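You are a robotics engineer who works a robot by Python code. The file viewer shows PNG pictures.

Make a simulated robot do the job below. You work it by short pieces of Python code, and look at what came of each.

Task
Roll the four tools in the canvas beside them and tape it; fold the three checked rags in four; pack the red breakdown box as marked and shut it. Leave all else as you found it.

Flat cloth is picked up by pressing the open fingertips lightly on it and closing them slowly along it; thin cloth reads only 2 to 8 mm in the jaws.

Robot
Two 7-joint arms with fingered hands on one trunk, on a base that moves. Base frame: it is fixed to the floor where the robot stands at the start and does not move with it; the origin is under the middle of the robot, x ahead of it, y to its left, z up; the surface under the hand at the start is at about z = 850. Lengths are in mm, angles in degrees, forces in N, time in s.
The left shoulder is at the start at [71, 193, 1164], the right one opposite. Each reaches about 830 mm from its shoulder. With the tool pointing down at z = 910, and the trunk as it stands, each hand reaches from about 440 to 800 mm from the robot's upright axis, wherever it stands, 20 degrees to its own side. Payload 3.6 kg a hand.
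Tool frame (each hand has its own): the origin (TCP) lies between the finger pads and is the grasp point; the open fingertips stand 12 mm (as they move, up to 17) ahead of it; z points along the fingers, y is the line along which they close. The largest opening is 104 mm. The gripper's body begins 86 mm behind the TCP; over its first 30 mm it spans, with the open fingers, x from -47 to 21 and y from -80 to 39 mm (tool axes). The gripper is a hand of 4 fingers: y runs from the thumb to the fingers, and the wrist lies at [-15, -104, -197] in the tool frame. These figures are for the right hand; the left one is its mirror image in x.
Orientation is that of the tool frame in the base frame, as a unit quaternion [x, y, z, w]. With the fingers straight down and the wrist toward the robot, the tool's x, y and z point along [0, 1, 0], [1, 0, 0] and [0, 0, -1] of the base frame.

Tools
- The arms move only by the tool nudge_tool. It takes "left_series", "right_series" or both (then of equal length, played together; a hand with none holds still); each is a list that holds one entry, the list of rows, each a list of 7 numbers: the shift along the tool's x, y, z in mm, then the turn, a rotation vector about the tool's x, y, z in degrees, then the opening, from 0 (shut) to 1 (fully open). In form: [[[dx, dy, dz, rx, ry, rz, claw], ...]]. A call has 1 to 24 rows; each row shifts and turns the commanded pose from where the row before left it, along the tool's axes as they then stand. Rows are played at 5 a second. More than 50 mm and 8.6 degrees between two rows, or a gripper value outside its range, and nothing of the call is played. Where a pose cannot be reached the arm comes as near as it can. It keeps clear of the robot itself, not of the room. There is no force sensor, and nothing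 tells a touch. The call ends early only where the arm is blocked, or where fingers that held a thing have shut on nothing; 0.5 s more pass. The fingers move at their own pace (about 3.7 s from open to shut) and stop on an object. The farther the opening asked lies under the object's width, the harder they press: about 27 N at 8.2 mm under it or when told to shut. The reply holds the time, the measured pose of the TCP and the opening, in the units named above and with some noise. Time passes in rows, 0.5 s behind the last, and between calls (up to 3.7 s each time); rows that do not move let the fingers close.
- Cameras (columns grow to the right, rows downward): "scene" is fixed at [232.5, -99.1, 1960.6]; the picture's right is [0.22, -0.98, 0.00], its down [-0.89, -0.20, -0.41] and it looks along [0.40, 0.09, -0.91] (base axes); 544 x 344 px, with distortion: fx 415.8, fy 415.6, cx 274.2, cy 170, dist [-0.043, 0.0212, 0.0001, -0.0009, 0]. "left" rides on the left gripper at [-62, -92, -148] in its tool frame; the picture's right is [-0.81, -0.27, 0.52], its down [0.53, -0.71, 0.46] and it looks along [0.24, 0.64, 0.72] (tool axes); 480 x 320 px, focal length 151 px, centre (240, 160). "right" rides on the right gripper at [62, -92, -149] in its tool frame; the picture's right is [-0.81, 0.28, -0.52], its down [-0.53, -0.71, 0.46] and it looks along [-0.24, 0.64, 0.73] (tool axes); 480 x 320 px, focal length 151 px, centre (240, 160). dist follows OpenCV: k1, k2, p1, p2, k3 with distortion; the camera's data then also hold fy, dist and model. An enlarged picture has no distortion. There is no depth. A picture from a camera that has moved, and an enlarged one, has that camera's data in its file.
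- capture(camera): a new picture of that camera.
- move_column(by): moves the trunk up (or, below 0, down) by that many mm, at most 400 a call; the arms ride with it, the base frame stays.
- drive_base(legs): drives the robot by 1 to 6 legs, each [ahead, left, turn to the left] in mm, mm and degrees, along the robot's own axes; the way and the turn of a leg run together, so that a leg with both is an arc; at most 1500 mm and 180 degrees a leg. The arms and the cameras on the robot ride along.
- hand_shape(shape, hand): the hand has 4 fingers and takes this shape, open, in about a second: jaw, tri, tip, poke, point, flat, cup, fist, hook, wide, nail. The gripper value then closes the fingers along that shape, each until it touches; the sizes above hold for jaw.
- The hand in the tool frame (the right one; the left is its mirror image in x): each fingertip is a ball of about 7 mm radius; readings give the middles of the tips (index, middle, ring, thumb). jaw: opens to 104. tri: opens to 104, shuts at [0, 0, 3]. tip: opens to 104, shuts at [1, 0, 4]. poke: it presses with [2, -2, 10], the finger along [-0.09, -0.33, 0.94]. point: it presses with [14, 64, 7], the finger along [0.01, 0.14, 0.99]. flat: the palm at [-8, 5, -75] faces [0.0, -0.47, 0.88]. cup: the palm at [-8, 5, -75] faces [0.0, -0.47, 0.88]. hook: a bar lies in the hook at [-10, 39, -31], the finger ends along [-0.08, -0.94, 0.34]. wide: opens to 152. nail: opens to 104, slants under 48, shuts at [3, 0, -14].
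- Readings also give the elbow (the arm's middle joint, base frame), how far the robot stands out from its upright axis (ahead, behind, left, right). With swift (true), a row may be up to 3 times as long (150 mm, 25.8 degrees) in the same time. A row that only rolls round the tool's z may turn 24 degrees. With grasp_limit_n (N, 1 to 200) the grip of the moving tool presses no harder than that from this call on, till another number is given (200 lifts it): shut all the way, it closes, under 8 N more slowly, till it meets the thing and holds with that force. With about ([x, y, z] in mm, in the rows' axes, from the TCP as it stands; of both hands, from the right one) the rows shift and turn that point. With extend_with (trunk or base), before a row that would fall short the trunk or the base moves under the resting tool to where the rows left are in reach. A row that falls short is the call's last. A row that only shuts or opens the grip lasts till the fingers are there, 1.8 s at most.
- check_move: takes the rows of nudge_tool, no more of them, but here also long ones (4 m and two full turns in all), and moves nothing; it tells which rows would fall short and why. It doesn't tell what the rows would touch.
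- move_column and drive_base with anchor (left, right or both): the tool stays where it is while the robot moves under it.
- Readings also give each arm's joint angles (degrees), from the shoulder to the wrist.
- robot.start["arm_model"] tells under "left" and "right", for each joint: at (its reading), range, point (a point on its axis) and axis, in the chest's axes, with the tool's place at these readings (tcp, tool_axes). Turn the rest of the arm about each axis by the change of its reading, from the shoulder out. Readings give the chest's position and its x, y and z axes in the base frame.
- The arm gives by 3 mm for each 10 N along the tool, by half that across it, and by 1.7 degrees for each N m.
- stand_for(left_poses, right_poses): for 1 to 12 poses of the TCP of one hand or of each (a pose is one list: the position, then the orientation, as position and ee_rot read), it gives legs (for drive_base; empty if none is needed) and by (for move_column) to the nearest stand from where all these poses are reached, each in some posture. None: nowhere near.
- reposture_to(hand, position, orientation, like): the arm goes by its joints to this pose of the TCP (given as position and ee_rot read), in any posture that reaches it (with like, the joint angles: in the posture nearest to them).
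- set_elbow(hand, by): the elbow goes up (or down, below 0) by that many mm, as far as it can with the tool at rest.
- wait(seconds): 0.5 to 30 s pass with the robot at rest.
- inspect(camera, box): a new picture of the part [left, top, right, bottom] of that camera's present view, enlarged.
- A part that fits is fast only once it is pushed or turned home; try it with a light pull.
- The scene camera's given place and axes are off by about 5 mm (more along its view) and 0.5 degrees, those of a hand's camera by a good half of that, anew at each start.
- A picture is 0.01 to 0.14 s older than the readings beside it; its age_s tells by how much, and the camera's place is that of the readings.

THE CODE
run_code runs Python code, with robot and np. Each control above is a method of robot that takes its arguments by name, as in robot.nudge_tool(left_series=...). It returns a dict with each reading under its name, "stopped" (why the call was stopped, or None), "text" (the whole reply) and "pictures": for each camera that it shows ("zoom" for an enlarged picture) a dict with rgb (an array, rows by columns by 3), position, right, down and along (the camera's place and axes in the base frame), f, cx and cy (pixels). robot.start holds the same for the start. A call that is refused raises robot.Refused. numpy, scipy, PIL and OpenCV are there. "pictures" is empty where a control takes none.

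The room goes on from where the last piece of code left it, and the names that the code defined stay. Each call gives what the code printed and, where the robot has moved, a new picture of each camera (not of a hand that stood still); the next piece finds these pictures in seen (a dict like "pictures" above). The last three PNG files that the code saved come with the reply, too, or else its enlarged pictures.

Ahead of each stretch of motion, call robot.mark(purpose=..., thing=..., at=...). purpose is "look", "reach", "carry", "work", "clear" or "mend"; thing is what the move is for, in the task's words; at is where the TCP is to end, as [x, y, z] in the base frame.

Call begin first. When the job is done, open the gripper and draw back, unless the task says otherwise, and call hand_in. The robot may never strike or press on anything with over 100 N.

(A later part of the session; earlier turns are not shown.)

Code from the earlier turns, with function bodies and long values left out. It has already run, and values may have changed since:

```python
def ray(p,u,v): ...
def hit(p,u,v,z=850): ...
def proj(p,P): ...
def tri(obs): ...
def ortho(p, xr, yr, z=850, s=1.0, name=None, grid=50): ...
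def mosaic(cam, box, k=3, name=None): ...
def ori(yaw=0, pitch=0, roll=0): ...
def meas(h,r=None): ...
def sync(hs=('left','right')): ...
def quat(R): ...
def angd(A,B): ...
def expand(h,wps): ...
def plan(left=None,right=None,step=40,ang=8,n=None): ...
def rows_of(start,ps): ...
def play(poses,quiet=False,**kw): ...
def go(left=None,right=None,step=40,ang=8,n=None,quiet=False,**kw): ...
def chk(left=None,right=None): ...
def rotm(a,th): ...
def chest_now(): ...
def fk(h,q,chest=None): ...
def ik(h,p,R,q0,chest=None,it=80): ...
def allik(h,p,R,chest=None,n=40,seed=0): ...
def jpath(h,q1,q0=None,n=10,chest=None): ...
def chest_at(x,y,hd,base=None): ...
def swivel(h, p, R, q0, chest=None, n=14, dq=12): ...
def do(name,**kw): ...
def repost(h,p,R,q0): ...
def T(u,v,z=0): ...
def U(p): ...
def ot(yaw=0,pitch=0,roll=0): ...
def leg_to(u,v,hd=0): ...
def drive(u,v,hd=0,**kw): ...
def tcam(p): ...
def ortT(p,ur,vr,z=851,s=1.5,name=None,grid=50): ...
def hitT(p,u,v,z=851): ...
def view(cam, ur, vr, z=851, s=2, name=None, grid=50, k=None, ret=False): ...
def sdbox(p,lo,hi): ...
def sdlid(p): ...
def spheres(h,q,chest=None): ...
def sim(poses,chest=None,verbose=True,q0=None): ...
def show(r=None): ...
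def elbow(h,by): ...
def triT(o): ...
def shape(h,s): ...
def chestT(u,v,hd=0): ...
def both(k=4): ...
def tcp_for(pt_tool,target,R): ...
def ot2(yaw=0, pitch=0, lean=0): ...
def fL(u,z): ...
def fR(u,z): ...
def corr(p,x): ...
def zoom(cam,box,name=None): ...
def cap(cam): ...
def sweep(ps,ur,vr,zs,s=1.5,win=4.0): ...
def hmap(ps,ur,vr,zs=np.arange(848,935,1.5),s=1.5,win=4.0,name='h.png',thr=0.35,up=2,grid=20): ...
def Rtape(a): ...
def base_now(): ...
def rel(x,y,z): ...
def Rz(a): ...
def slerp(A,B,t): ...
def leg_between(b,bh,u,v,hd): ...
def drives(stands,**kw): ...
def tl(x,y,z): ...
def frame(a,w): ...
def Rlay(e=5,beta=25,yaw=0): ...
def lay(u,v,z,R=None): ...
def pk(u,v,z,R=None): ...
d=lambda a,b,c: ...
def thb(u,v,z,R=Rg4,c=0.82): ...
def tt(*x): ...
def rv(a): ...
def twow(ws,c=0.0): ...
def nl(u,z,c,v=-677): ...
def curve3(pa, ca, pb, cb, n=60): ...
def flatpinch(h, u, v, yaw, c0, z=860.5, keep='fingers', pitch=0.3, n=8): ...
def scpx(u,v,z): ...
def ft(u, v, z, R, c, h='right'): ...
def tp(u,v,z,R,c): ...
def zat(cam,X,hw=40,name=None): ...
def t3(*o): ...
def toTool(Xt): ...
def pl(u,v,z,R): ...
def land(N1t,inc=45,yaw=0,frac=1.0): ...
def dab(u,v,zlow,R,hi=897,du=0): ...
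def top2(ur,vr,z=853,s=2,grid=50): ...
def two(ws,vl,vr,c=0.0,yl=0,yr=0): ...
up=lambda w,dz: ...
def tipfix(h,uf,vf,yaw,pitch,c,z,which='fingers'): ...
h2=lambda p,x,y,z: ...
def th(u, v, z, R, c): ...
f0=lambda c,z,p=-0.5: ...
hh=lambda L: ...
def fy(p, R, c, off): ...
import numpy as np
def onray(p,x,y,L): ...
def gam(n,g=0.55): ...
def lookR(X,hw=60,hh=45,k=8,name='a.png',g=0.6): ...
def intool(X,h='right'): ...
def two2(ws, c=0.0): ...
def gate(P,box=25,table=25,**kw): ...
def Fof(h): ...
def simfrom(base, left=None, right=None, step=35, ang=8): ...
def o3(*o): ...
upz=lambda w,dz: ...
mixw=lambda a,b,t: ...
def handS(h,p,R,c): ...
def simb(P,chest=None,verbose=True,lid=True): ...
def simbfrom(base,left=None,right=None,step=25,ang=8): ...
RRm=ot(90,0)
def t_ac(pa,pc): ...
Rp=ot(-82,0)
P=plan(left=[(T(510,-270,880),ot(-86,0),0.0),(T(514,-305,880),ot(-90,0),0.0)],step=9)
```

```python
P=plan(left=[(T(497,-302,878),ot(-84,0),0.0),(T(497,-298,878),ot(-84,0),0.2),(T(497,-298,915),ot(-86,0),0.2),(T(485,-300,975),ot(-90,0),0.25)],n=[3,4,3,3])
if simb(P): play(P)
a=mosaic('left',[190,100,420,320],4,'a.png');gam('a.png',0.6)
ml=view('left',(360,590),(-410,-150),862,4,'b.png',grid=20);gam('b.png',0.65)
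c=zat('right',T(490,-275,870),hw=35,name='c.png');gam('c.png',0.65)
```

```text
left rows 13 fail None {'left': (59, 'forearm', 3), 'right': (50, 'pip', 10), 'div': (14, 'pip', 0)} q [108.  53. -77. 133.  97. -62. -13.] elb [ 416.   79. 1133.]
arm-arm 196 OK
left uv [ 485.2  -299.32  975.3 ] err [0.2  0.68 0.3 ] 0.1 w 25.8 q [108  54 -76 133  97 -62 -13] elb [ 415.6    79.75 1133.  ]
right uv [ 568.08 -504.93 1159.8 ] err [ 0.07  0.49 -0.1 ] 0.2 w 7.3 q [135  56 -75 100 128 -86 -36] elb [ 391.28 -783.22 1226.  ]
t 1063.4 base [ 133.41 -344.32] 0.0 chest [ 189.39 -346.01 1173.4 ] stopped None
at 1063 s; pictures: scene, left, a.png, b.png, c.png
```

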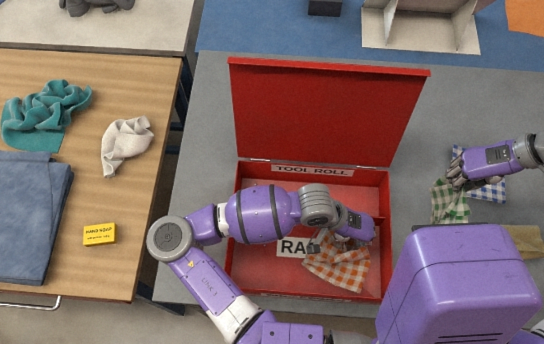

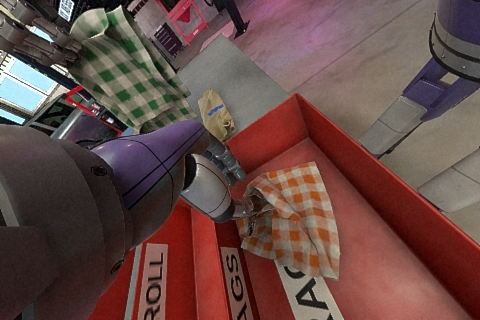

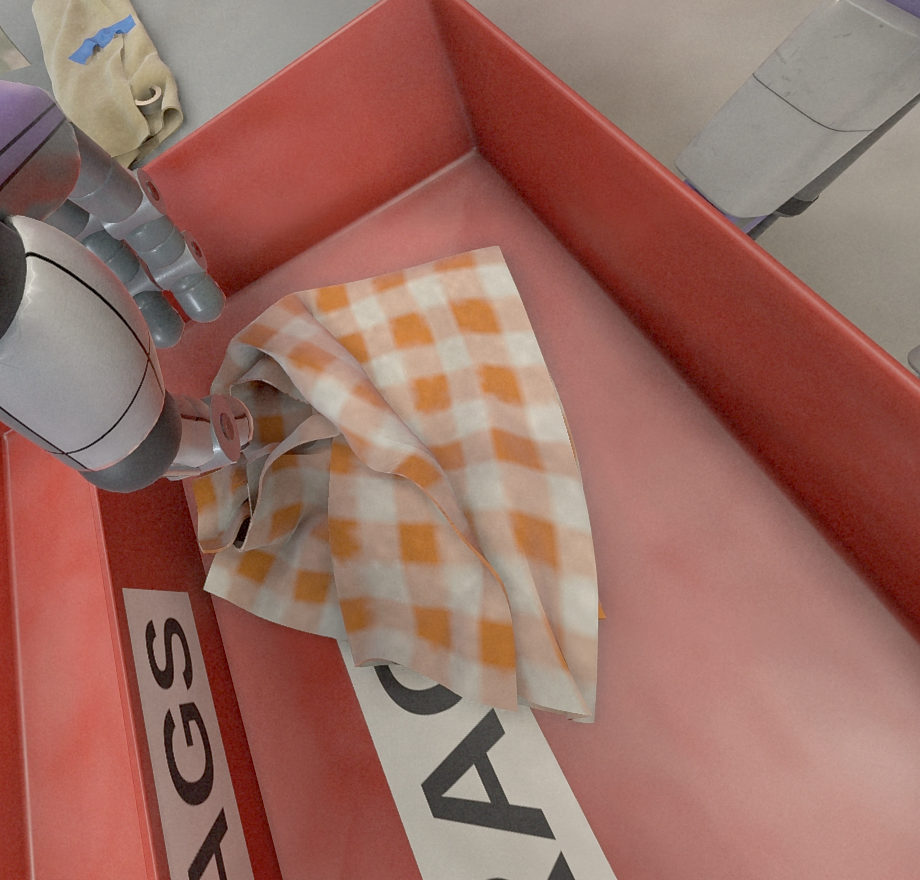

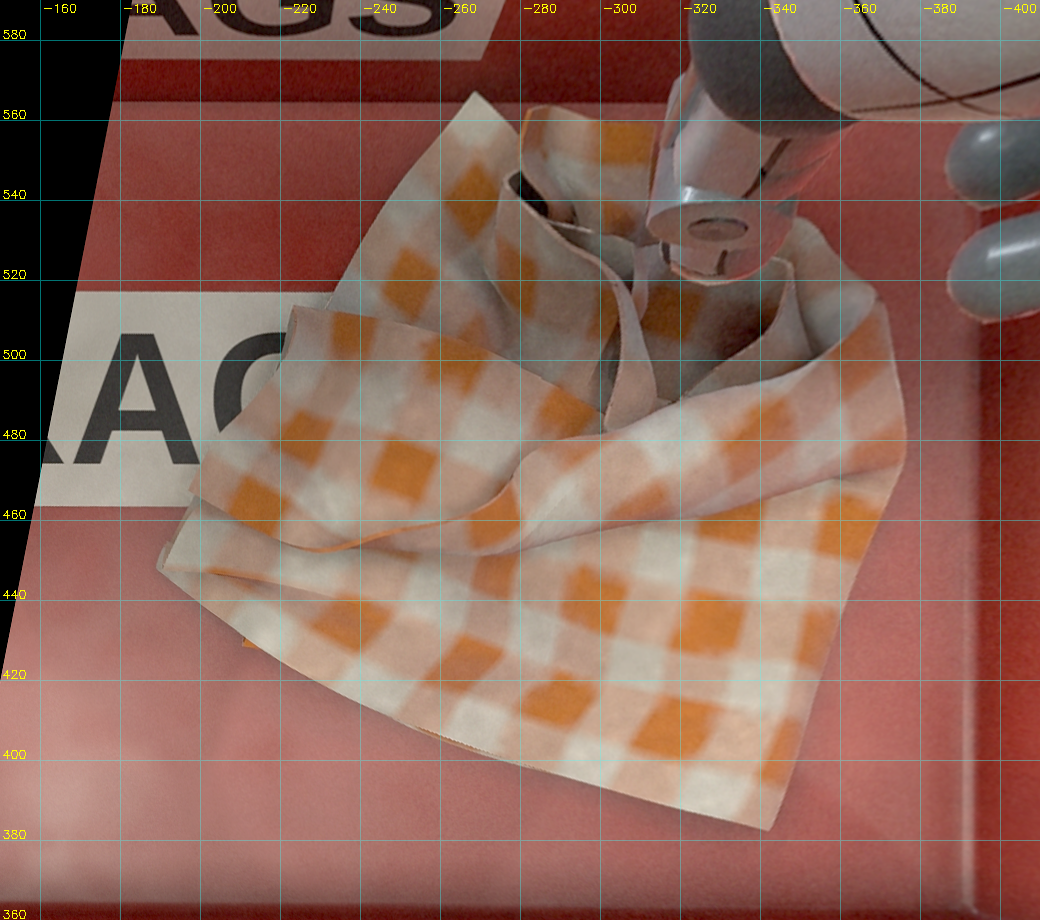

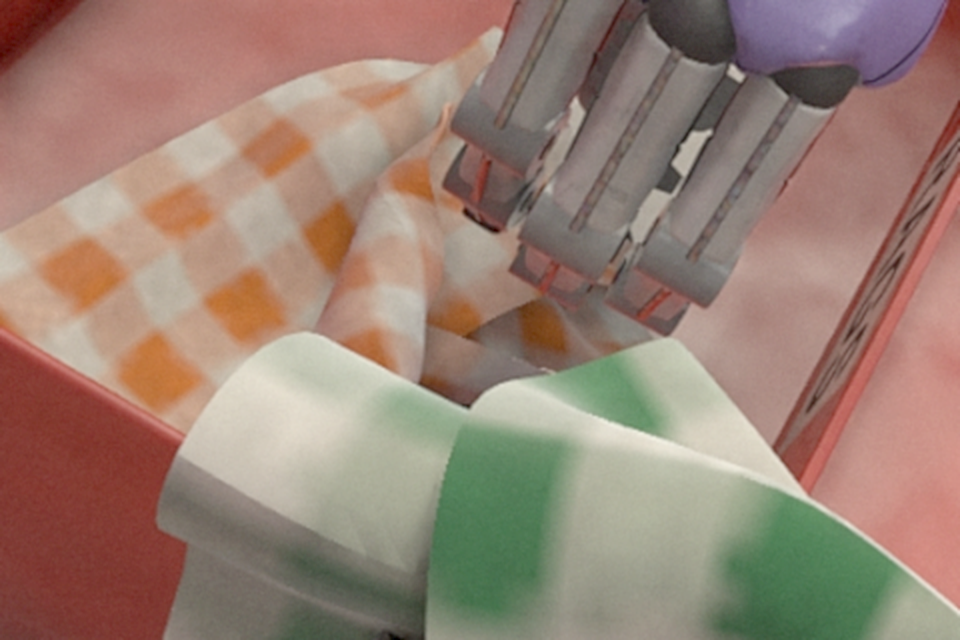

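```python
for nm,pa,pc in [('end',(594,720),(497,30)),('flap corner',(517,708),(445,105)),('sq',(418,470),(412,178)),('sq2',(352,408),(388,268))]:
    print(nm,t_ac(pa,pc))
for base in [(133,-344,0),(90,-344,0),(60,-344,0),(35,-344,0)]:
    for yaw,pit in [(-35,-5),(-50,-10)]:
        print(base,yaw,pit)
        R=ot(yaw,pit)
        simbfrom(base,left=[(T(455,-215,990),ot(-65,-5),0.25),(T(447,-205,920),R,0.25),(T(447,-205,868),R,0.25),(T(460,-200,1050),R,0),(T(480,-150,1230),R,0)])
```

```text
end (array([ 447., -190.,  876.]), array([0.4, 0.4]))
flap corner (array([ 457., -202.,  859.]), array([11.6, 11.6]))
sq (array([ 455., -265.,  896.]), array([0.3, 0.3]))
sq2 (array([ 465., -294.,  900.]), array([0.9, 0.9]))
(133, -344, 0) -35 -5
left rows 27 fail 2 {'front': (28, 'body', 10), 'div': (54, 'pip', 11)} q [168.  68. -87. 120. 120. -91.  27.] elb [ 302.  124. 1275.]
arm-arm 211 NOT OK
(133, -344, 0) -50 -10
left rows 26 fail 2 {'front': (42, 'cam', 9), 'div': (53, 'pip', 10)} q [168.  65. -90. 115. 127. -92.  10.] elb [ 313.  115. 1286.]
arm-arm 211 NOT OK
(90, -344, 0) -35 -5
left rows 27 fail 5 {'front': (28, 'body', 10), 'div': (54, 'pip', 11)} q [168.  64. -93. 114. 117. -88.  22.] elb [ 273.  114. 1287.]
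arm-arm 208 NOT OK
(90, -344, 0) -50 -10
left rows 26 fail None {'front': (42, 'cam', 9), 'div': (53, 'pip', 10)} q [ 141.   58.  -61.  108.  115. -103.   12.] elb [ 335.   96. 1249.]
arm-arm 208 OK
(60, -344, 0) -35 -5
left rows 27 fail None {'front': (28, 'body', 10), 'div': (54, 'pip', 11)} q [ 140.   58.  -61.  109.  106. -100.   24.] elb [ 304.   98. 1245.]
arm-arm 206 OK
(60, -344, 0) -50 -10
left rows 26 fail None {'front': (42, 'cam', 9), 'div': (53, 'pip', 10)} q [ 140.   55.  -63.  102.  112. -102.    8.] elb [ 317.   86. 1251.]
arm-arm 206 OK
(35, -344, 0) -35 -5
left rows 28 fail None {'front': (27, 'tip', 0), 'div': (54, 'pip', 12)} q [140.  56. -63. 104. 104. -99.  20.] elb [ 289.   90. 1247.]
arm-arm 203 OK
(35, -344, 0) -50 -10
left rows 27 fail None {'front': (27, 'tip', 0), 'div': (53, 'pip', 11)} q [ 140.   52.  -65.   97.  110. -102.    5.] elb [ 303.   77. 1253.]
arm-arm 203 OK
at 1063 s; pictures: none, as the robot has not moved
```

```python
for base in [(95,-430,0),(85,-450,0),(100,-470,0)]:
    R=ot(-38,-5);print(base)
    wl=(T(520,60,1230),ot(-20,10),0)
    L=[(T(450,-215,1000),ot(-60,-5),0.25),(T(447,-205,920),R,0.25),(T(447,-205,868),R,0.25),(T(460,-200,1050),R,0),(T(480,-150,1290),ot(-30,15),0),wl]+[wl]*8
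    w0=(T(520,-600,1160),RRm,0)
    R_=[w0]*6+[(T(464,-235,1150),RRm,0),(T(464,-235,1010),RRm,0),(T(464,-120,930),RRm,0),(T(464,-75,873),RRm,0),(T(464,-100,1020),RRm,0.3),(T(600,-480,1050),RRm,0.3),(T(742,-615,920),ot(82,0),0.3),(T(742,-615,862),ot(82,0),0.3)]
    simbfrom(base,left=L,right=R_)
```

```text
(95, -430, 0)
left rows 107 fail 9 {'front': (29, 'body', 13), 'right': (10, 'tip', 0), 'div': (54, 'pip', 14)} q [143.  87. -66.  83. 103. -94. -17.] elb [ 207.   71. 1193.]
right rows 107 fail 69 {'front': (56, 'cam', 70), 'left': (25, 'pip', 70), 'right': (35, 'forearm', 70), 'div': (59, 'fing', 70)} q [104.  24. -76.  33. 113. -76. -82.] elb [ 456. -729. 1098.]
arm-arm 168 NOT OK
(85, -450, 0)
left rows 108 fail None {'front': (29, 'body', 14), 'right': (-2, 'tip', 0), 'div': (54, 'pip', 15)} q [131.  84. -52.  76. 100. -97. -21.] elb [ 213.   48. 1194.]
right rows 108 fail 69 {'left': (25, 'pip', 71), 'right': (36, 'forearm', 71), 'div': (55, 'flange', 71)} q [105.  18. -72.  25. 110. -77. -84.] elb [ 456. -717. 1100.]
arm-arm 175 NOT OK
(100, -470, 0)
left rows 109 fail None {'front': (29, 'body', 15), 'right': (0, 'tip', 1), 'div': (54, 'pip', 16)} q [129.  84. -48.  73.  99. -99. -25.] elb [ 224.   29. 1193.]
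right rows 109 fail 69 {'left': (25, 'pip', 72), 'right': (28, 'forearm', 72), 'div': (43, 'flange', 72)} q [104.  25. -77.  41. 111. -72. -74.] elb [ 459. -770. 1094.]
arm-arm 165 NOT OK
at 1063 s; pictures: none, as the robot has not moved
```

```python
robot.mark(purpose='mend',thing='orange checked rag',at=[float(x) for x in T(443,-203,868)])
drive(72,-335,0)
Rq=ot(-38,-4)
P=plan(left=[(T(440,-230,960),ot(-62,-3),0.2),(T(441,-200,915),Rq,0.15)],step=20)
if simb(P): play(P)
a4=zat('left',T(450,-205,870),hw=45,name='a.png');gam('a.png',0.6)
c4=zat('right',T(455,-210,870),hw=22,name='c.png');gam('c.png',0.65)
ms=view('scene',(380,590),(-400,-150),866,4,'b.png',grid=20);gam('b.png',0.65)
```

```text
leg [-61.41   9.32   0.  ]
left uv [ 424.46 -290.34  974.8 ] err [0. 0. 0.] 0.0 w 25.8 q [108  54 -76 133  96 -62 -13] elb [ 354.15   88.03 1133.  ]
right uv [ 507.18 -495.71 1159.6 ] err [0. 0. 0.] 0.0 w 7.6 q [135  56 -75 100 128 -86 -36] elb [ 329.96 -774.04 1226.  ]
t 1065.0 base [  77.05 -334.48] 0.0 chest [ 128.47 -336.9  1173.3 ] stopped None
base uv [  77.05 -334.48    0.  ] 0.0
left rows 8 fail 5 {'front': (38, 'thb', 7)} q [112.  69. -94. 142.  60. -60.  42.] elb [ 286.  136. 1145.]
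arm-arm 209 NOT OK
at 1067 s; pictures: scene, right, left, a.png, c.png, b.png
```

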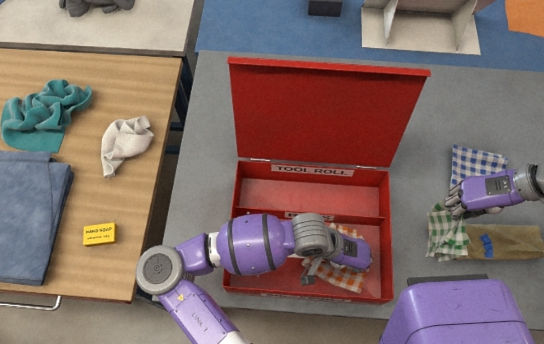

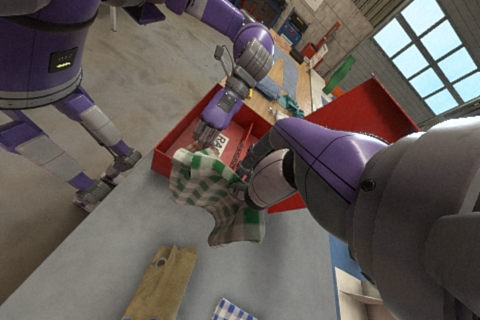

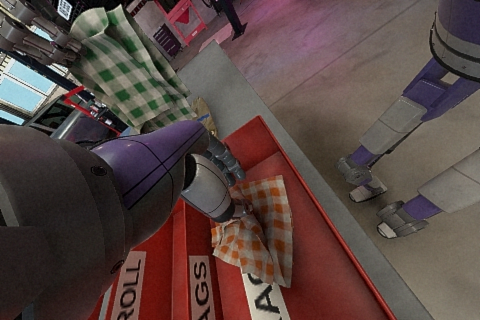

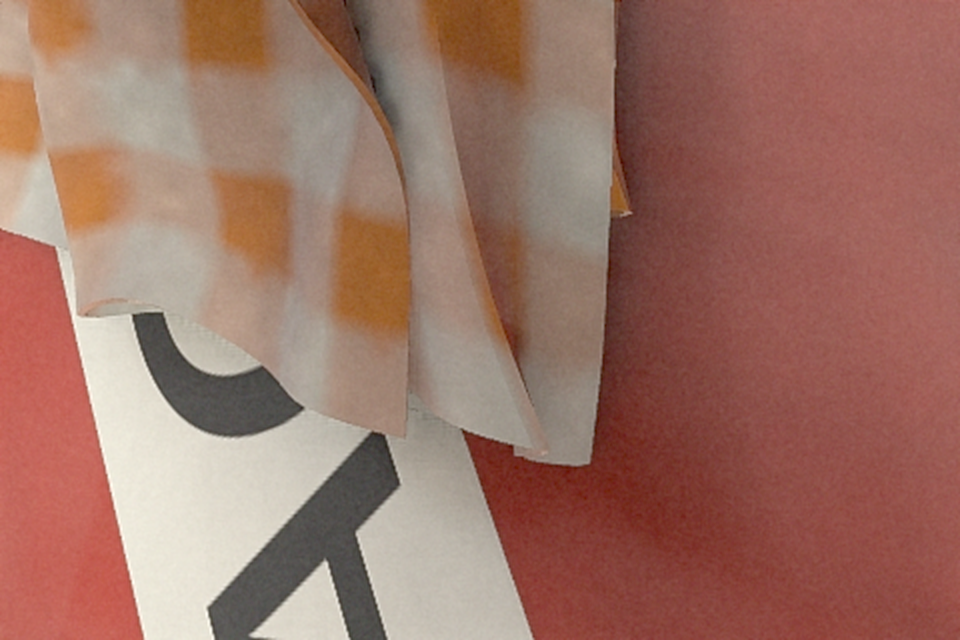

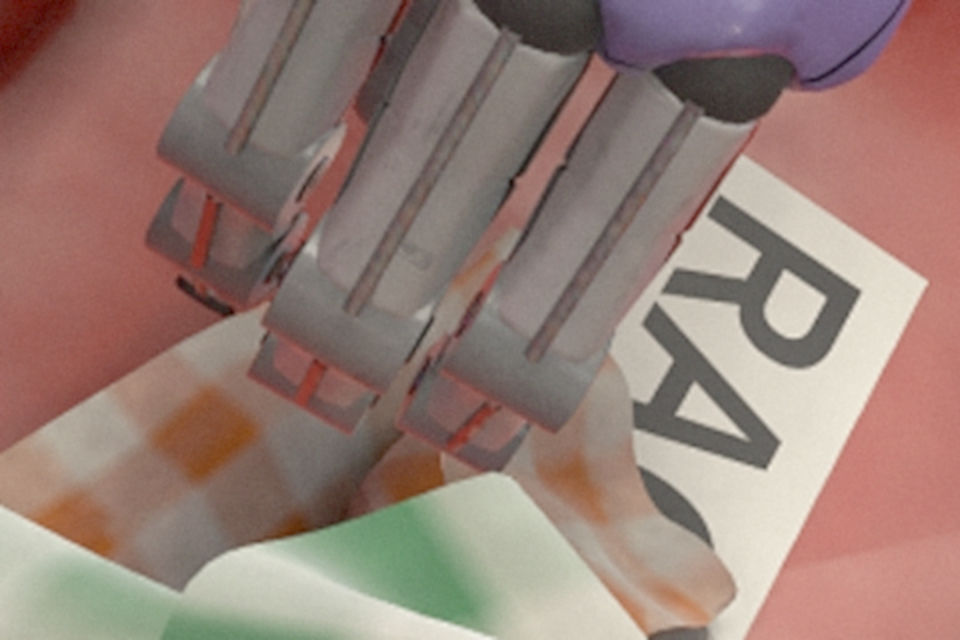

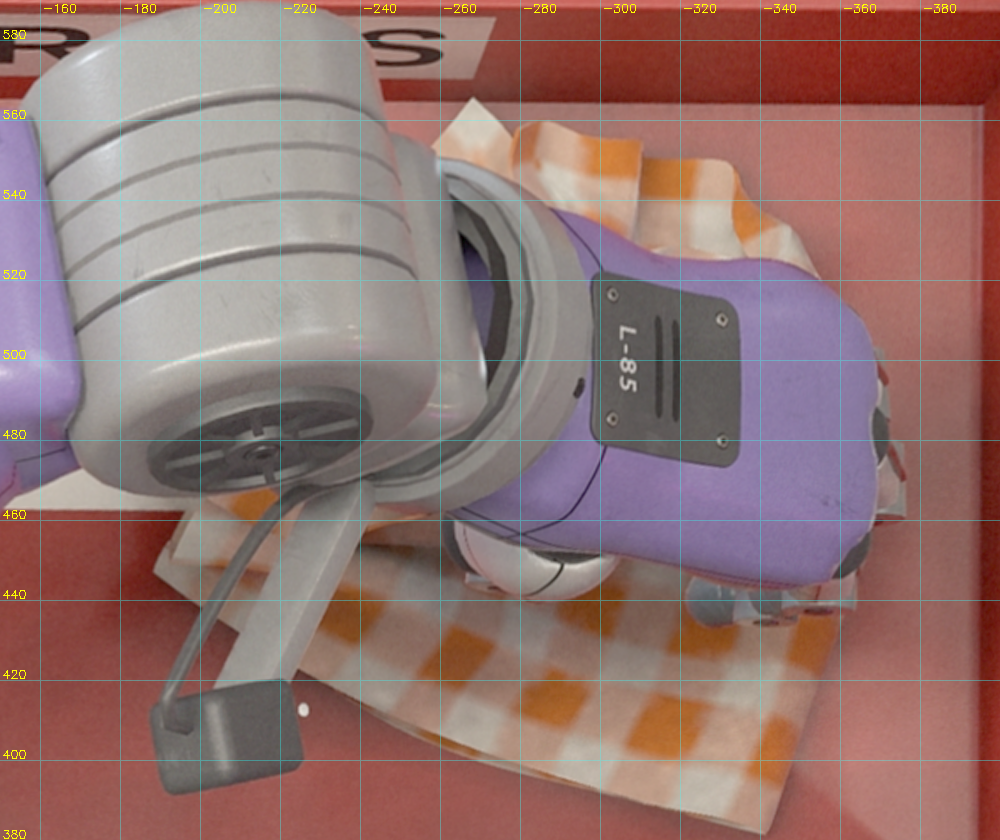

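```python
for nm,pa,pb in [('wrinkle end',(588,712),(545,452)),('tube end',(594,721),(592,464)),('flap corner',(517,708),(405,437)),('flap edge',(503,585),(392,140)),('flap edge2',(480,555),(345,70)),('bottom end',(606,618),(632,213)),('wrinkle',(555,645),(490,300)),('flap sq',(497,643),(372,270)),('foldend',(355,666),(80,317))]:
    X,e=triT([(a,*pa),(a4,pb[0]/2-.25,pb[1]/2-.25)]);print(nm,np.round(X),e)
for yaw,pit,ln in [(-45,-8,0),(-42,-14,0),(-40,-8,-10),(-50,-8,0)]:
    R=ot2(yaw,pit,ln);print(yaw,pit,ln)
    simb(plan(left=[(T(440,-230,960),ot(-68,-5),0.2),(T(441,-200,915),R,0.15),(T(441,-200,868),R,0.15)],step=20))
```

```text
wrinkle end [ 446. -192.  881.] [0.8 0.8]
tube end [ 448. -188.  861.] [0.7 0.7]
flap corner [ 465. -197.  877.] [0.8 0.8]
flap edge [ 450. -226.  885.] [0.9 0.9]
flap edge2 [ 451. -235.  889.] [1.1 1.1]
bottom end [ 429. -210.  866.] [0.6 0.6]
wrinkle [ 445. -207.  884.] [1.4 1.4]
flap sq [ 461. -214.  879.] [0.4 0.4]
foldend [ 512. -223.  868.] [0.4 0.4]
-45 -8 0
left rows 10 fail None {'front': (31, 'body', 9)} q [ 97.  67. -87. 139.  56. -60.  33.] elb [ 288.  130. 1110.]
arm-arm 208 OK
-42 -14 0
left rows 11 fail None {'front': (39, 'body', 10), 'div': (58, 'fing', 9)} q [100.  62. -88. 137.  60. -68.  36.] elb [ 311.  117. 1110.]
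arm-arm 208 OK
-40 -8 -10
left rows 11 fail None {'front': (40, 'body', 10), 'div': (56, 'mcp', 10)} q [ 96.  70. -86. 135.  66. -54.  33.] elb [ 275.  137. 1113.]
arm-arm 208 OK
-50 -8 0
left rows 10 fail None {'front': (34, 'body', 9)} q [ 97.  67. -87. 138.  60. -59.  26.] elb [ 287.  131. 1111.]
arm-arm 208 OK
at 1067 s; pictures: none, as the robot has not moved
```

```python
for yaw,pit,ln in [(-15,-6,-18),(-20,-6,-15),(-20,-12,-12),(-12,-12,-20),(-25,-6,-12)]:
    R=ot2(yaw,pit,ln);print(yaw,pit,ln)
    simb(plan(left=[(T(440,-225,960),ot2(-62,-5,-10),0.2),(T(443,-170,915),R,0.16),(T(443,-170,876),R,0.16),(T(444,-199,876),R,0.16),(T(455,-205,1000),R,0.0),(T(500,-150,1260),ot2(-10,10,-10),0.0)],step=20))
```

```text
-15 -6 -18
left rows 36 fail 16 {'front': (24, 'flange', 13)} q [150.  65. -68. 119.  98. -88.  52.] elb [ 275.  127. 1253.]
arm-arm 209 NOT OK
-20 -6 -15
left rows 35 fail None {'front': (29, 'flange', 12), 'div': (59, 'pip', 15)} q [142.  64. -59. 119.  96. -92.  52.] elb [ 289.  124. 1242.]
arm-arm 209 OK
-20 -12 -12
left rows 35 fail None {'front': (39, 'thbase', 11), 'div': (56, 'fing', 14)} q [141.  64. -57. 119.  95. -93.  52.] elb [ 292.  123. 1240.]
arm-arm 209 OK
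-12 -12 -20
left rows 36 fail None {'front': (34, 'flange', 12), 'div': (59, 'fing', 15)} q [141.  63. -57. 119.  95. -93.  52.] elb [ 292.  123. 1239.]
arm-arm 209 OK
-25 -6 -12
left rows 34 fail None {'front': (32, 'body', 10), 'div': (57, 'pip', 13)} q [141.  64. -57. 119.  95. -93.  52.] elb [ 292.  123. 1240.]
arm-arm 209 OK
at 1067 s; pictures: none, as the robot has not moved
```

```python
Rq=ot2(-20,-6,-15)
P=plan(left=[(T(440,-225,960),ot2(-62,-5,-10),0.2),(T(443,-170,915),Rq,0.16),(T(443,-170,877),Rq,0.16),(T(443,-183,877),Rq,0.16)],step=[22,18,12,7])
if simb(P): play(P)
a5=zat('left',T(450,-200,875),hw=45,name='a.png');gam('a.png',0.6)
c5=zat('right',T(455,-205,870),hw=20,name='c.png');gam('c.png',0.65)
for X in [(446,-192,881),(465,-197,877),(448,-188,861)]: print(np.round(2*proj(a5,np.array([T(*X)]))))
```

```text
left rows 16 fail None {'front': (29, 'flange', 13)} q [ 94.  77. -86. 140.  55. -51.  57.] elb [ 240.  152. 1124.]
arm-arm 209 OK
left uv [ 441.77 -183.22  877.2 ] err [-1.23 -0.22  0.2 ] 0.2 w 17.0 q [ 93  77 -85 140  55 -51  58] elb [ 239.41  151.91 1124.  ]
right uv [ 506.3  -495.48 1160.1 ] err [-0.87  0.23  0.5 ] 0.2 w 7.6 q [135  56 -75 100 128 -86 -36] elb [ 329.96 -774.04 1226.  ]
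t 1070.6 base [  76.85 -334.45] 0.0 chest [ 127.49 -336.65 1173.7 ] stopped None
[[441. 369.]]
[[385. 253.]]
[[445. 442.]]
at 1071 s; pictures: scene, left, a.png, c.png
```

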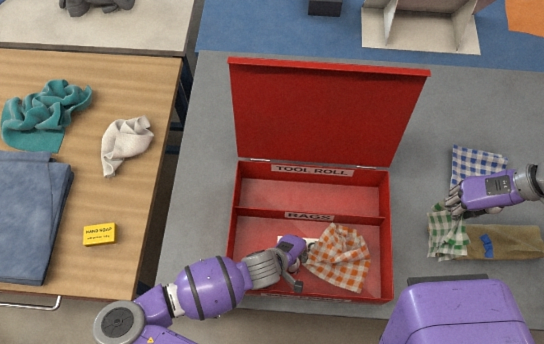

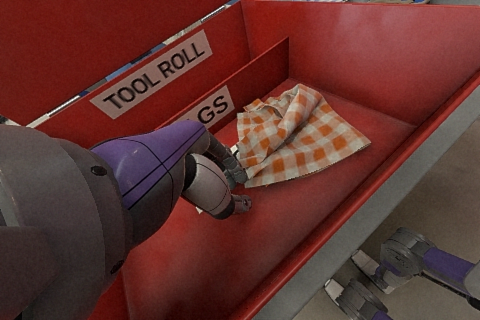

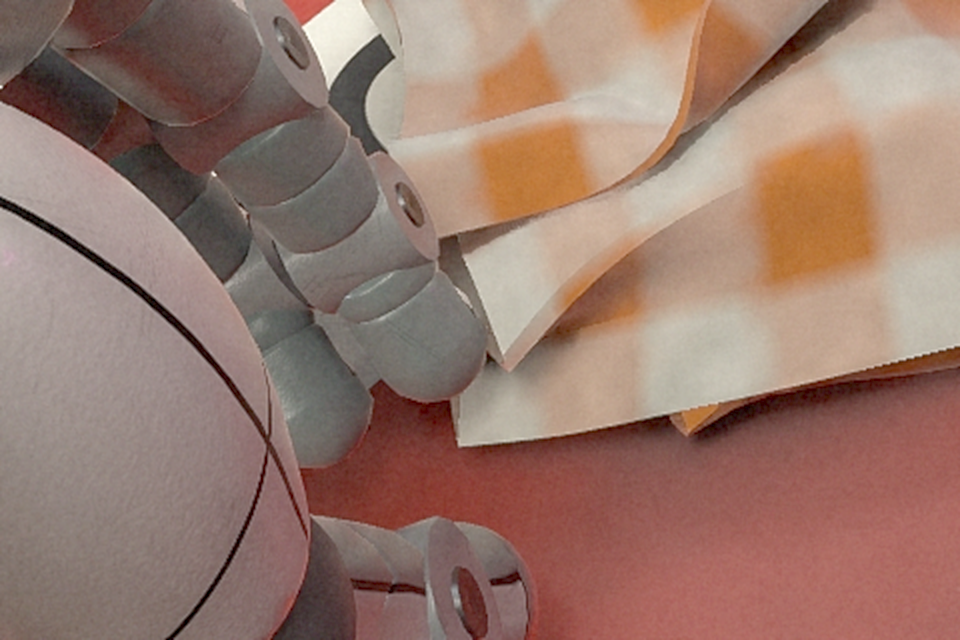

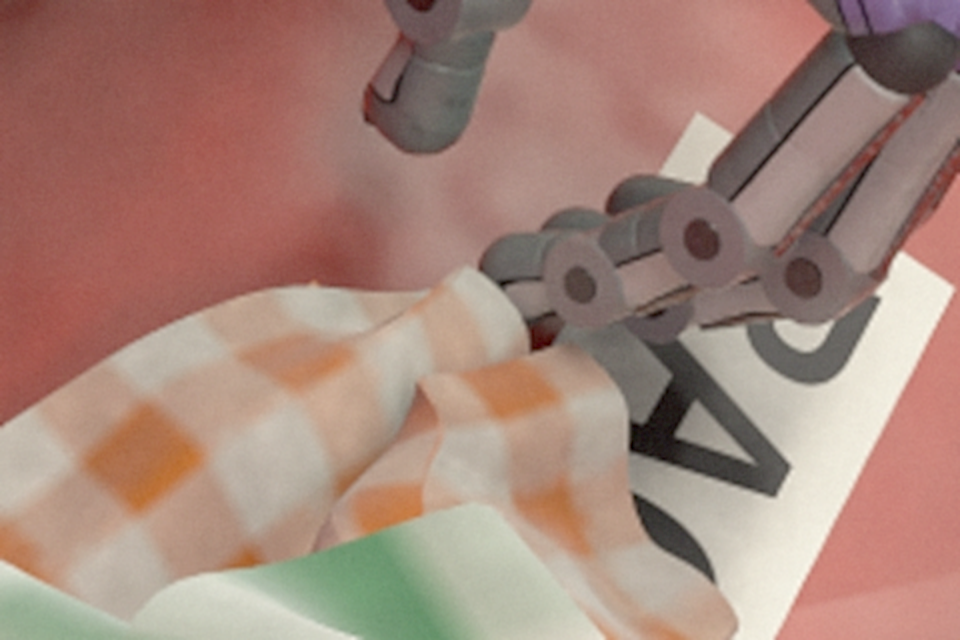

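```python
P=plan(left=[(T(443,-176,885),Rq,0.16),(T(447,-200,912),Rq,0.2),(T(452,-243,910),Rq,0.22),(T(452,-243,887),Rq,0.22)],step=[10,14,16,8])
if simb(P): play(P)
a5=zat('left',T(455,-245,885),hw=50,name='a.png');gam('a.png',0.6)
c5=zat('right',T(455,-240,880),hw=20,name='c.png');gam('c.png',0.65)
```

```text
left rows 11 fail None {'front': (32, 'thbase', 1), 'div': (50, 'pip', 10)} q [ 95.  63. -84. 140.  51. -61.  68.] elb [ 301.  121. 1101.]
arm-arm 266 OK
left uv [ 451.14 -242.29  887.1 ] err [-0.86  0.71  0.1 ] 0.2 w 22.7 q [ 96  64 -84 140  50 -61  68] elb [ 300.54  121.42 1102.  ]
right uv [ 506.3  -495.48 1159.9 ] err [-0.87  0.23  0.3 ] 0.1 w 7.6 q [135  56 -75 100 128 -86 -36] elb [ 329.96 -774.04 1226.  ]
t 1073.1 base [  76.85 -334.45] 0.0 chest [ 127.59 -336.66 1173.4 ] stopped None
at 1074 s; pictures: scene, left, a.png, c.png
```

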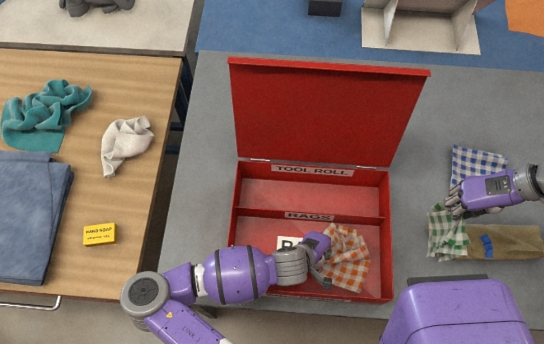

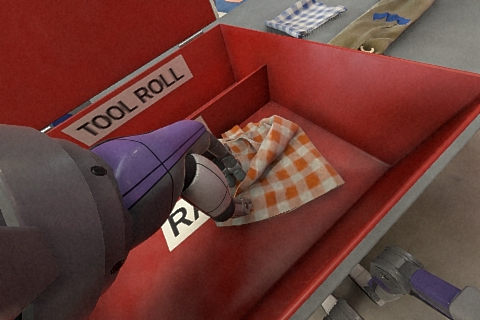

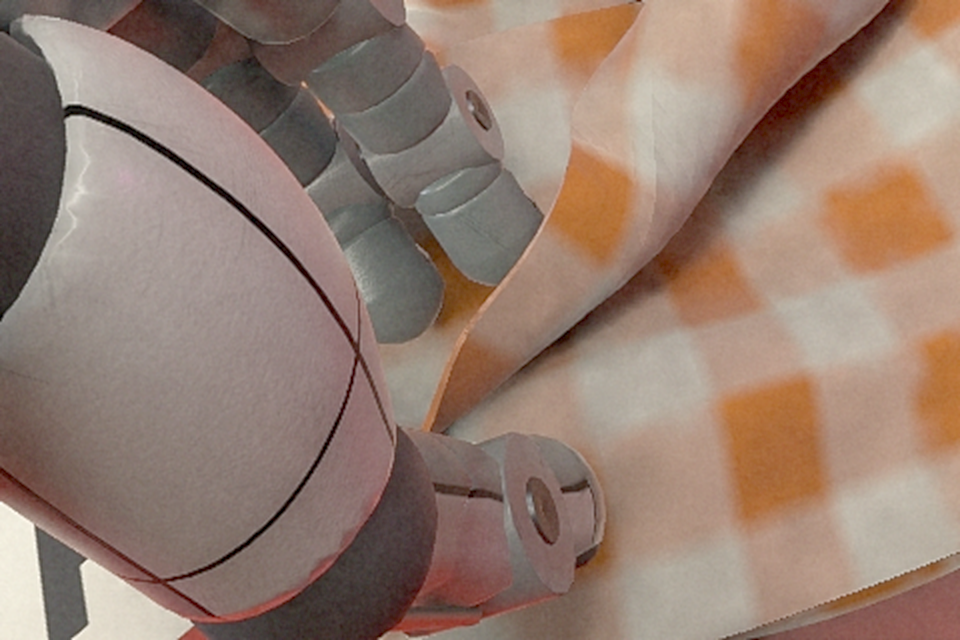

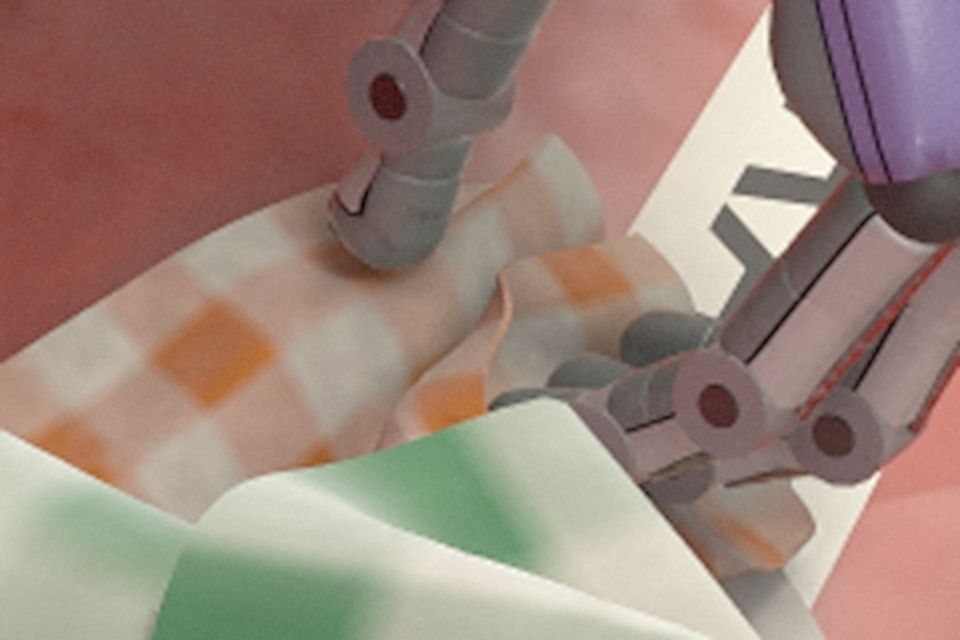

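```python
P=plan(left=[(T(450,-243,889),Rq,0.0),(T(450,-243,889),Rq,0.0)],n=[4,3])
if simb(P): play(P,quiet=True)
R2=ot2(-22,14,-8)
P=plan(left=[(T(475,-252,912),ot2(-21,0,-13),0.0),(T(505,-263,912),ot2(-22,8,-10),0.0),(T(528,-270,897),R2,0.0)],step=10)
if simb(P): play(P)
a5=mosaic('left',[190,60,420,280],4,'a.png');gam('a.png',0.6)
c5=zat('right',T(480,-250,880),hw=28,name='c.png');gam('c.png',0.65)
```

```text
left rows 7 fail None {'front': (39, 'thbase', 3), 'div': (52, 'pip', 0)} q [ 96.  64. -84. 140.  51. -61.  69.] elb [ 301.  121. 1103.]
arm-arm 277 OK
left rows 11 fail None {'front': (40, 'forearm', 10), 'left': (46, 'forearm', 10), 'div': (1, 'dip', 10)} q [ 91.  57. -84. 136.  24. -57.  72.] elb [ 321.  101. 1077.]
arm-arm 260 NOT OK
at 1076 s; pictures: scene, left, a.png, c.png
```

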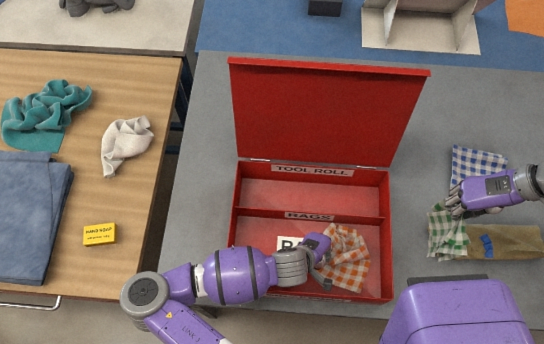

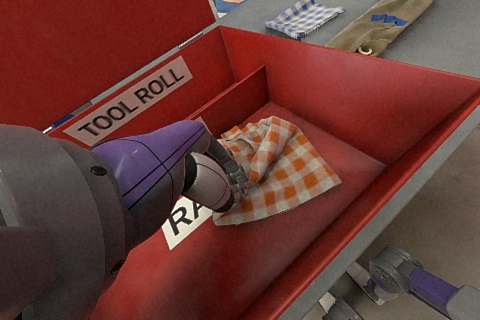

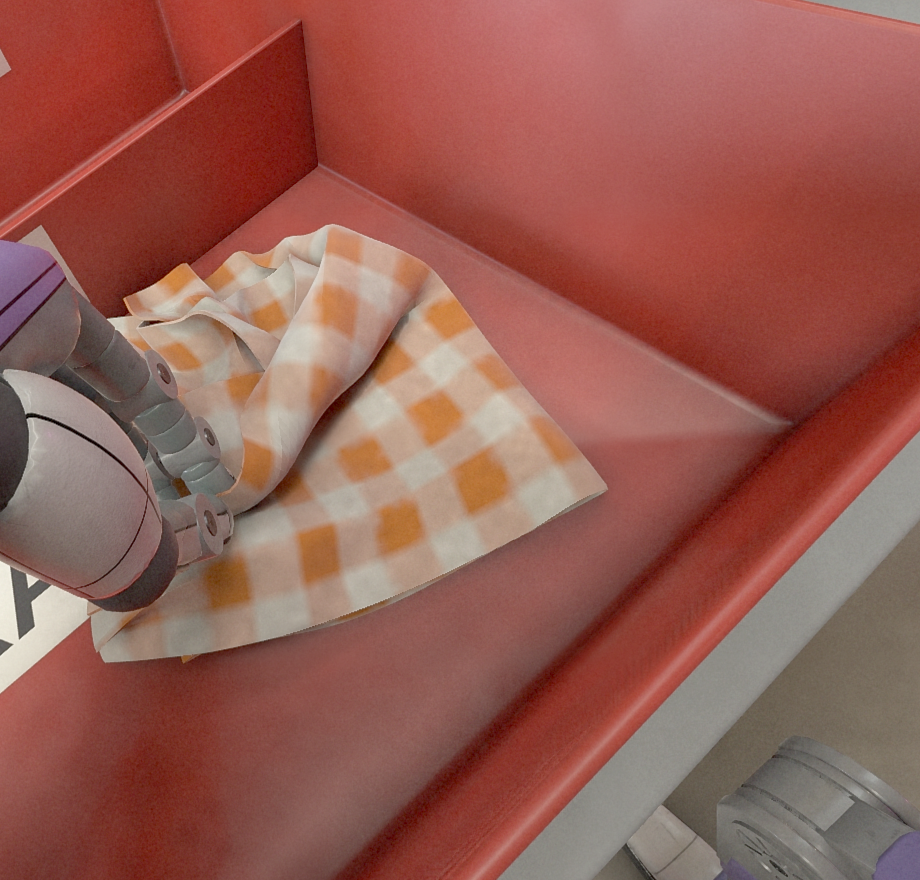

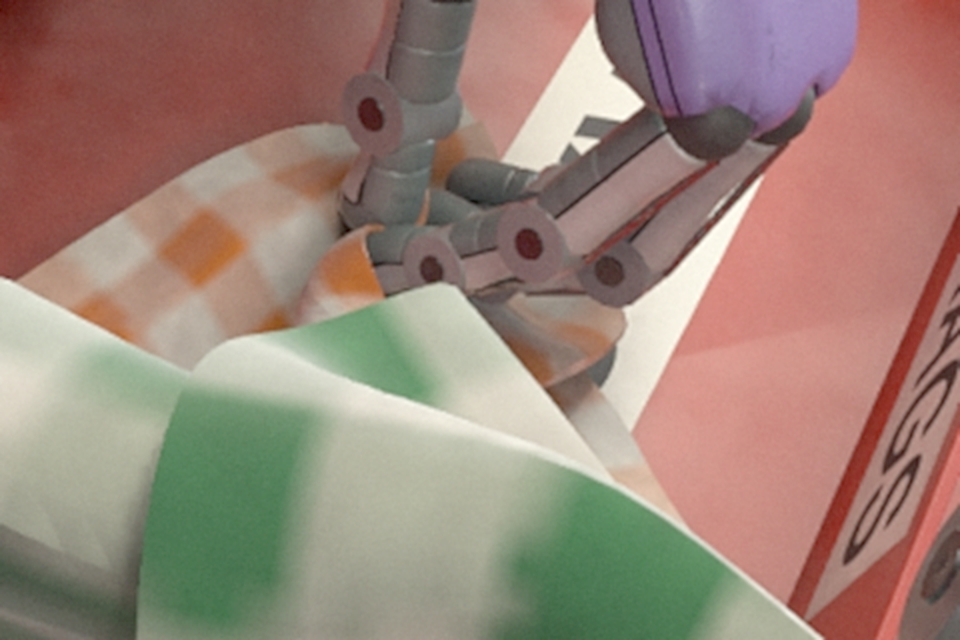

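```python
R2=ot2(-22,12,-8)
P=plan(left=[(T(475,-252,912),ot2(-21,0,-13),0.0),(T(505,-263,922),ot2(-22,6,-10),0.0),(T(533,-272,921),R2,0.0)],step=10)
if simb(P): play(P)
a5=mosaic('left',[190,60,420,280],4,'a.png');gam('a.png',0.6)
c5=zat('right',T(490,-250,880),hw=28,name='c.png');gam('c.png',0.65)
```

```text
left rows 11 fail None {'front': (44, 'thbase', 0), 'div': (0, 'dip', 10)} q [ 96.  56. -82. 135.  33. -60.  69.] elb [ 332.   97. 1092.]
arm-arm 246 NOT OK
at 1076 s; pictures: a.png, c.png
```

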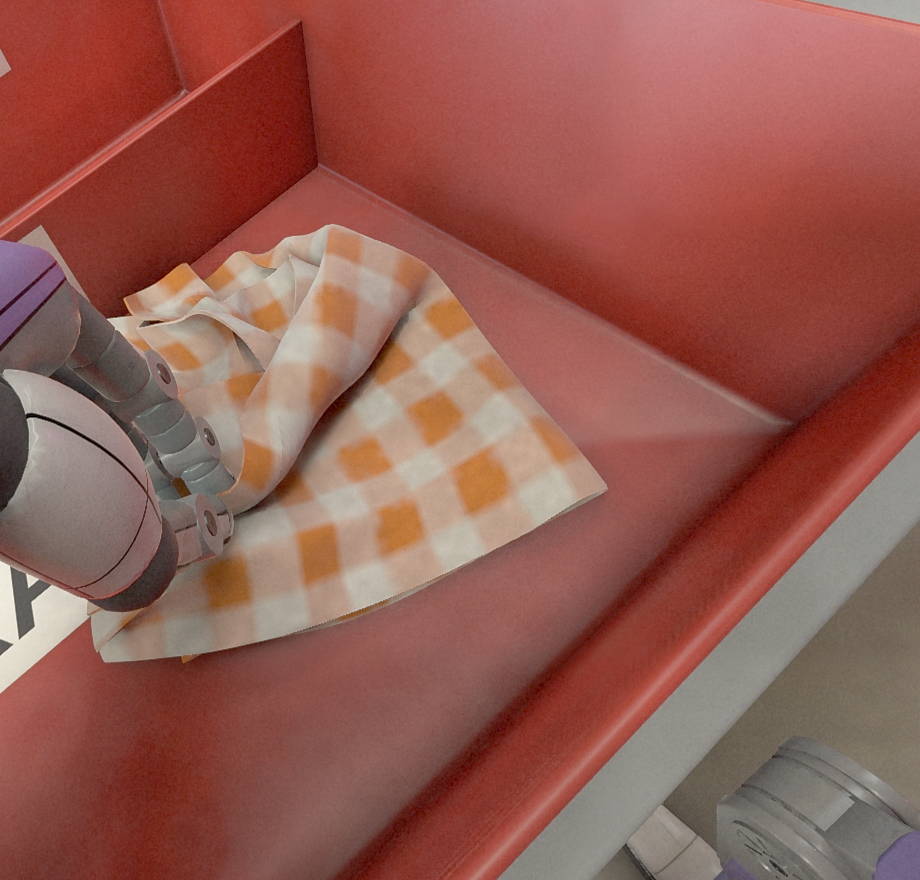

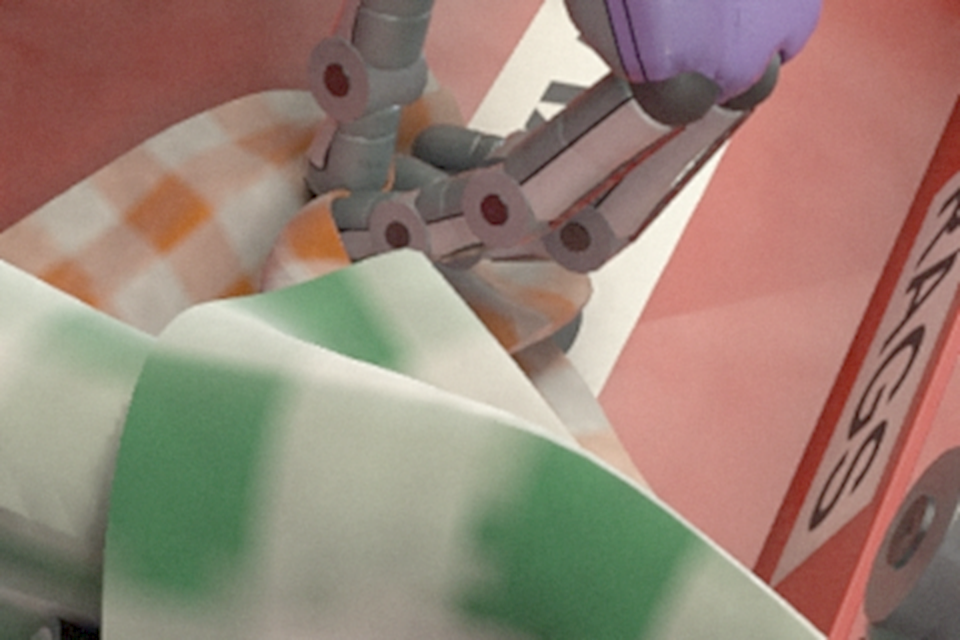

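```python
P=plan(left=[(T(475,-252,912),ot2(-21,0,-13),0.0),(T(503,-262,923),ot2(-22,6,-10),0.0),(T(527,-270,926),R2,0.0)],step=10)
if simb(P): play(P)
a5=mosaic('left',[190,60,420,280],4,'a.png');gam('a.png',0.6)
c5=zat('right',T(490,-250,880),hw=28,name='c.png');gam('c.png',0.65)
```

```text
left rows 11 fail None {'front': (44, 'thbase', 0), 'div': (7, 'dip', 10)} q [ 96.  57. -82. 137.  33. -61.  70.] elb [ 330.  100. 1095.]
arm-arm 247 OK
left uv [ 526.56 -269.87  926.2 ] err [-0.44  0.13  0.2 ] 0.3 w 3.8 q [ 95  57 -81 137  33 -61  69] elb [ 327.81  101.12 1091.  ]
right uv [ 506.3  -495.48 1159.9 ] err [-0.87  0.23  0.3 ] 0.2 w 7.6 q [135  56 -75 100 128 -86 -36] elb [ 329.96 -774.04 1226.  ]
t 1078.4 base [  76.85 -334.45] 0.0 chest [ 127.59 -336.66 1173.4 ] stopped None
at 1079 s; pictures: scene, left, a.png, c.png
```

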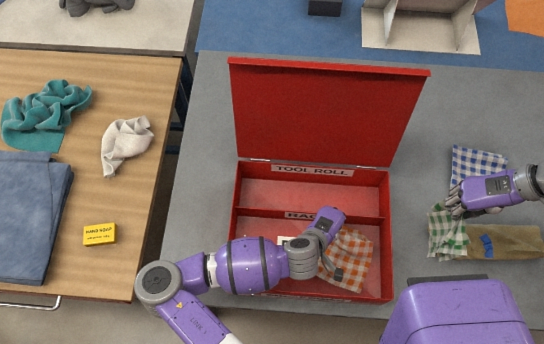

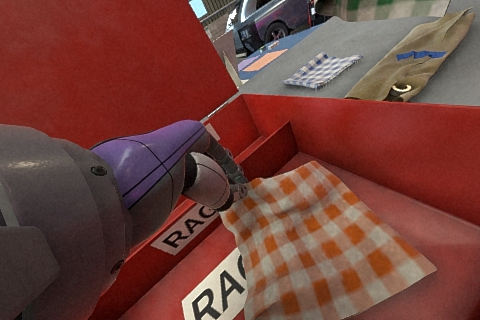

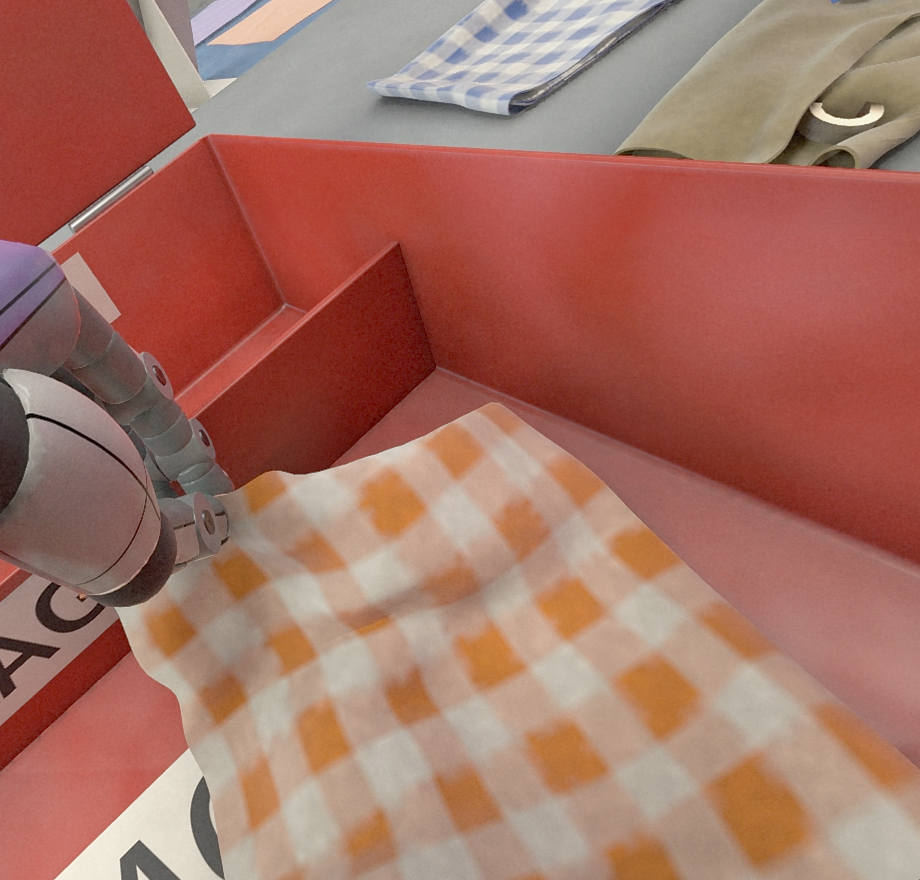

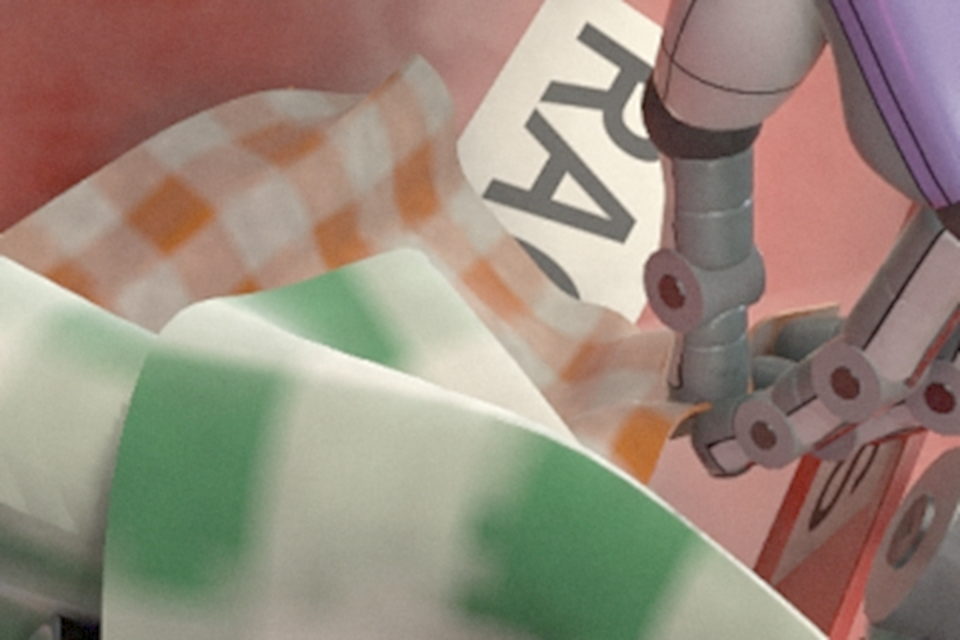

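```python
P=plan(left=[(T(522,-268,928),R2,0.13),(T(534,-273,946),R2,0.16),(T(525,-265,975),ot2(-30,6,-8),0.2),(T(465,-225,985),ot2(-35,-4,-12),0.2)],n=[3,3,2,4])
if simb(P): play(P)
a=mosaic('left',[190,60,420,300],4,'a.png');gam('a.png',0.6)
ml=view('left',(360,590),(-410,-150),864,4,'b.png',grid=20);gam('b.png',0.65)
c=zat('right',T(480,-260,870),hw=32,name='c.png');gam('c.png',0.65)
```

```text
left rows 12 fail None {'div': (7, 'tip', 4)} q [110.  67. -77. 137.  81. -63.  41.] elb [ 296.  131. 1149.]
arm-arm 225 OK
left uv [ 464.47 -224.38  985.7 ] err [-0.53  0.62  0.7 ] 0.2 w 20.6 q [110  67 -76 137  81 -63  41] elb [ 293.97  131.52 1148.  ]
right uv [ 506.37 -495.69 1159.8 ] err [-0.81  0.02  0.2 ] 0.0 w 7.6 q [135  56 -75 100 128 -86 -36] elb [ 329.96 -774.04 1226.  ]
t 1081.5 base [  76.85 -334.45] 0.0 chest [ 127.68 -336.78 1173.4 ] stopped None
at 1081 s; pictures: scene, left, a.png, b.png, c.png
```

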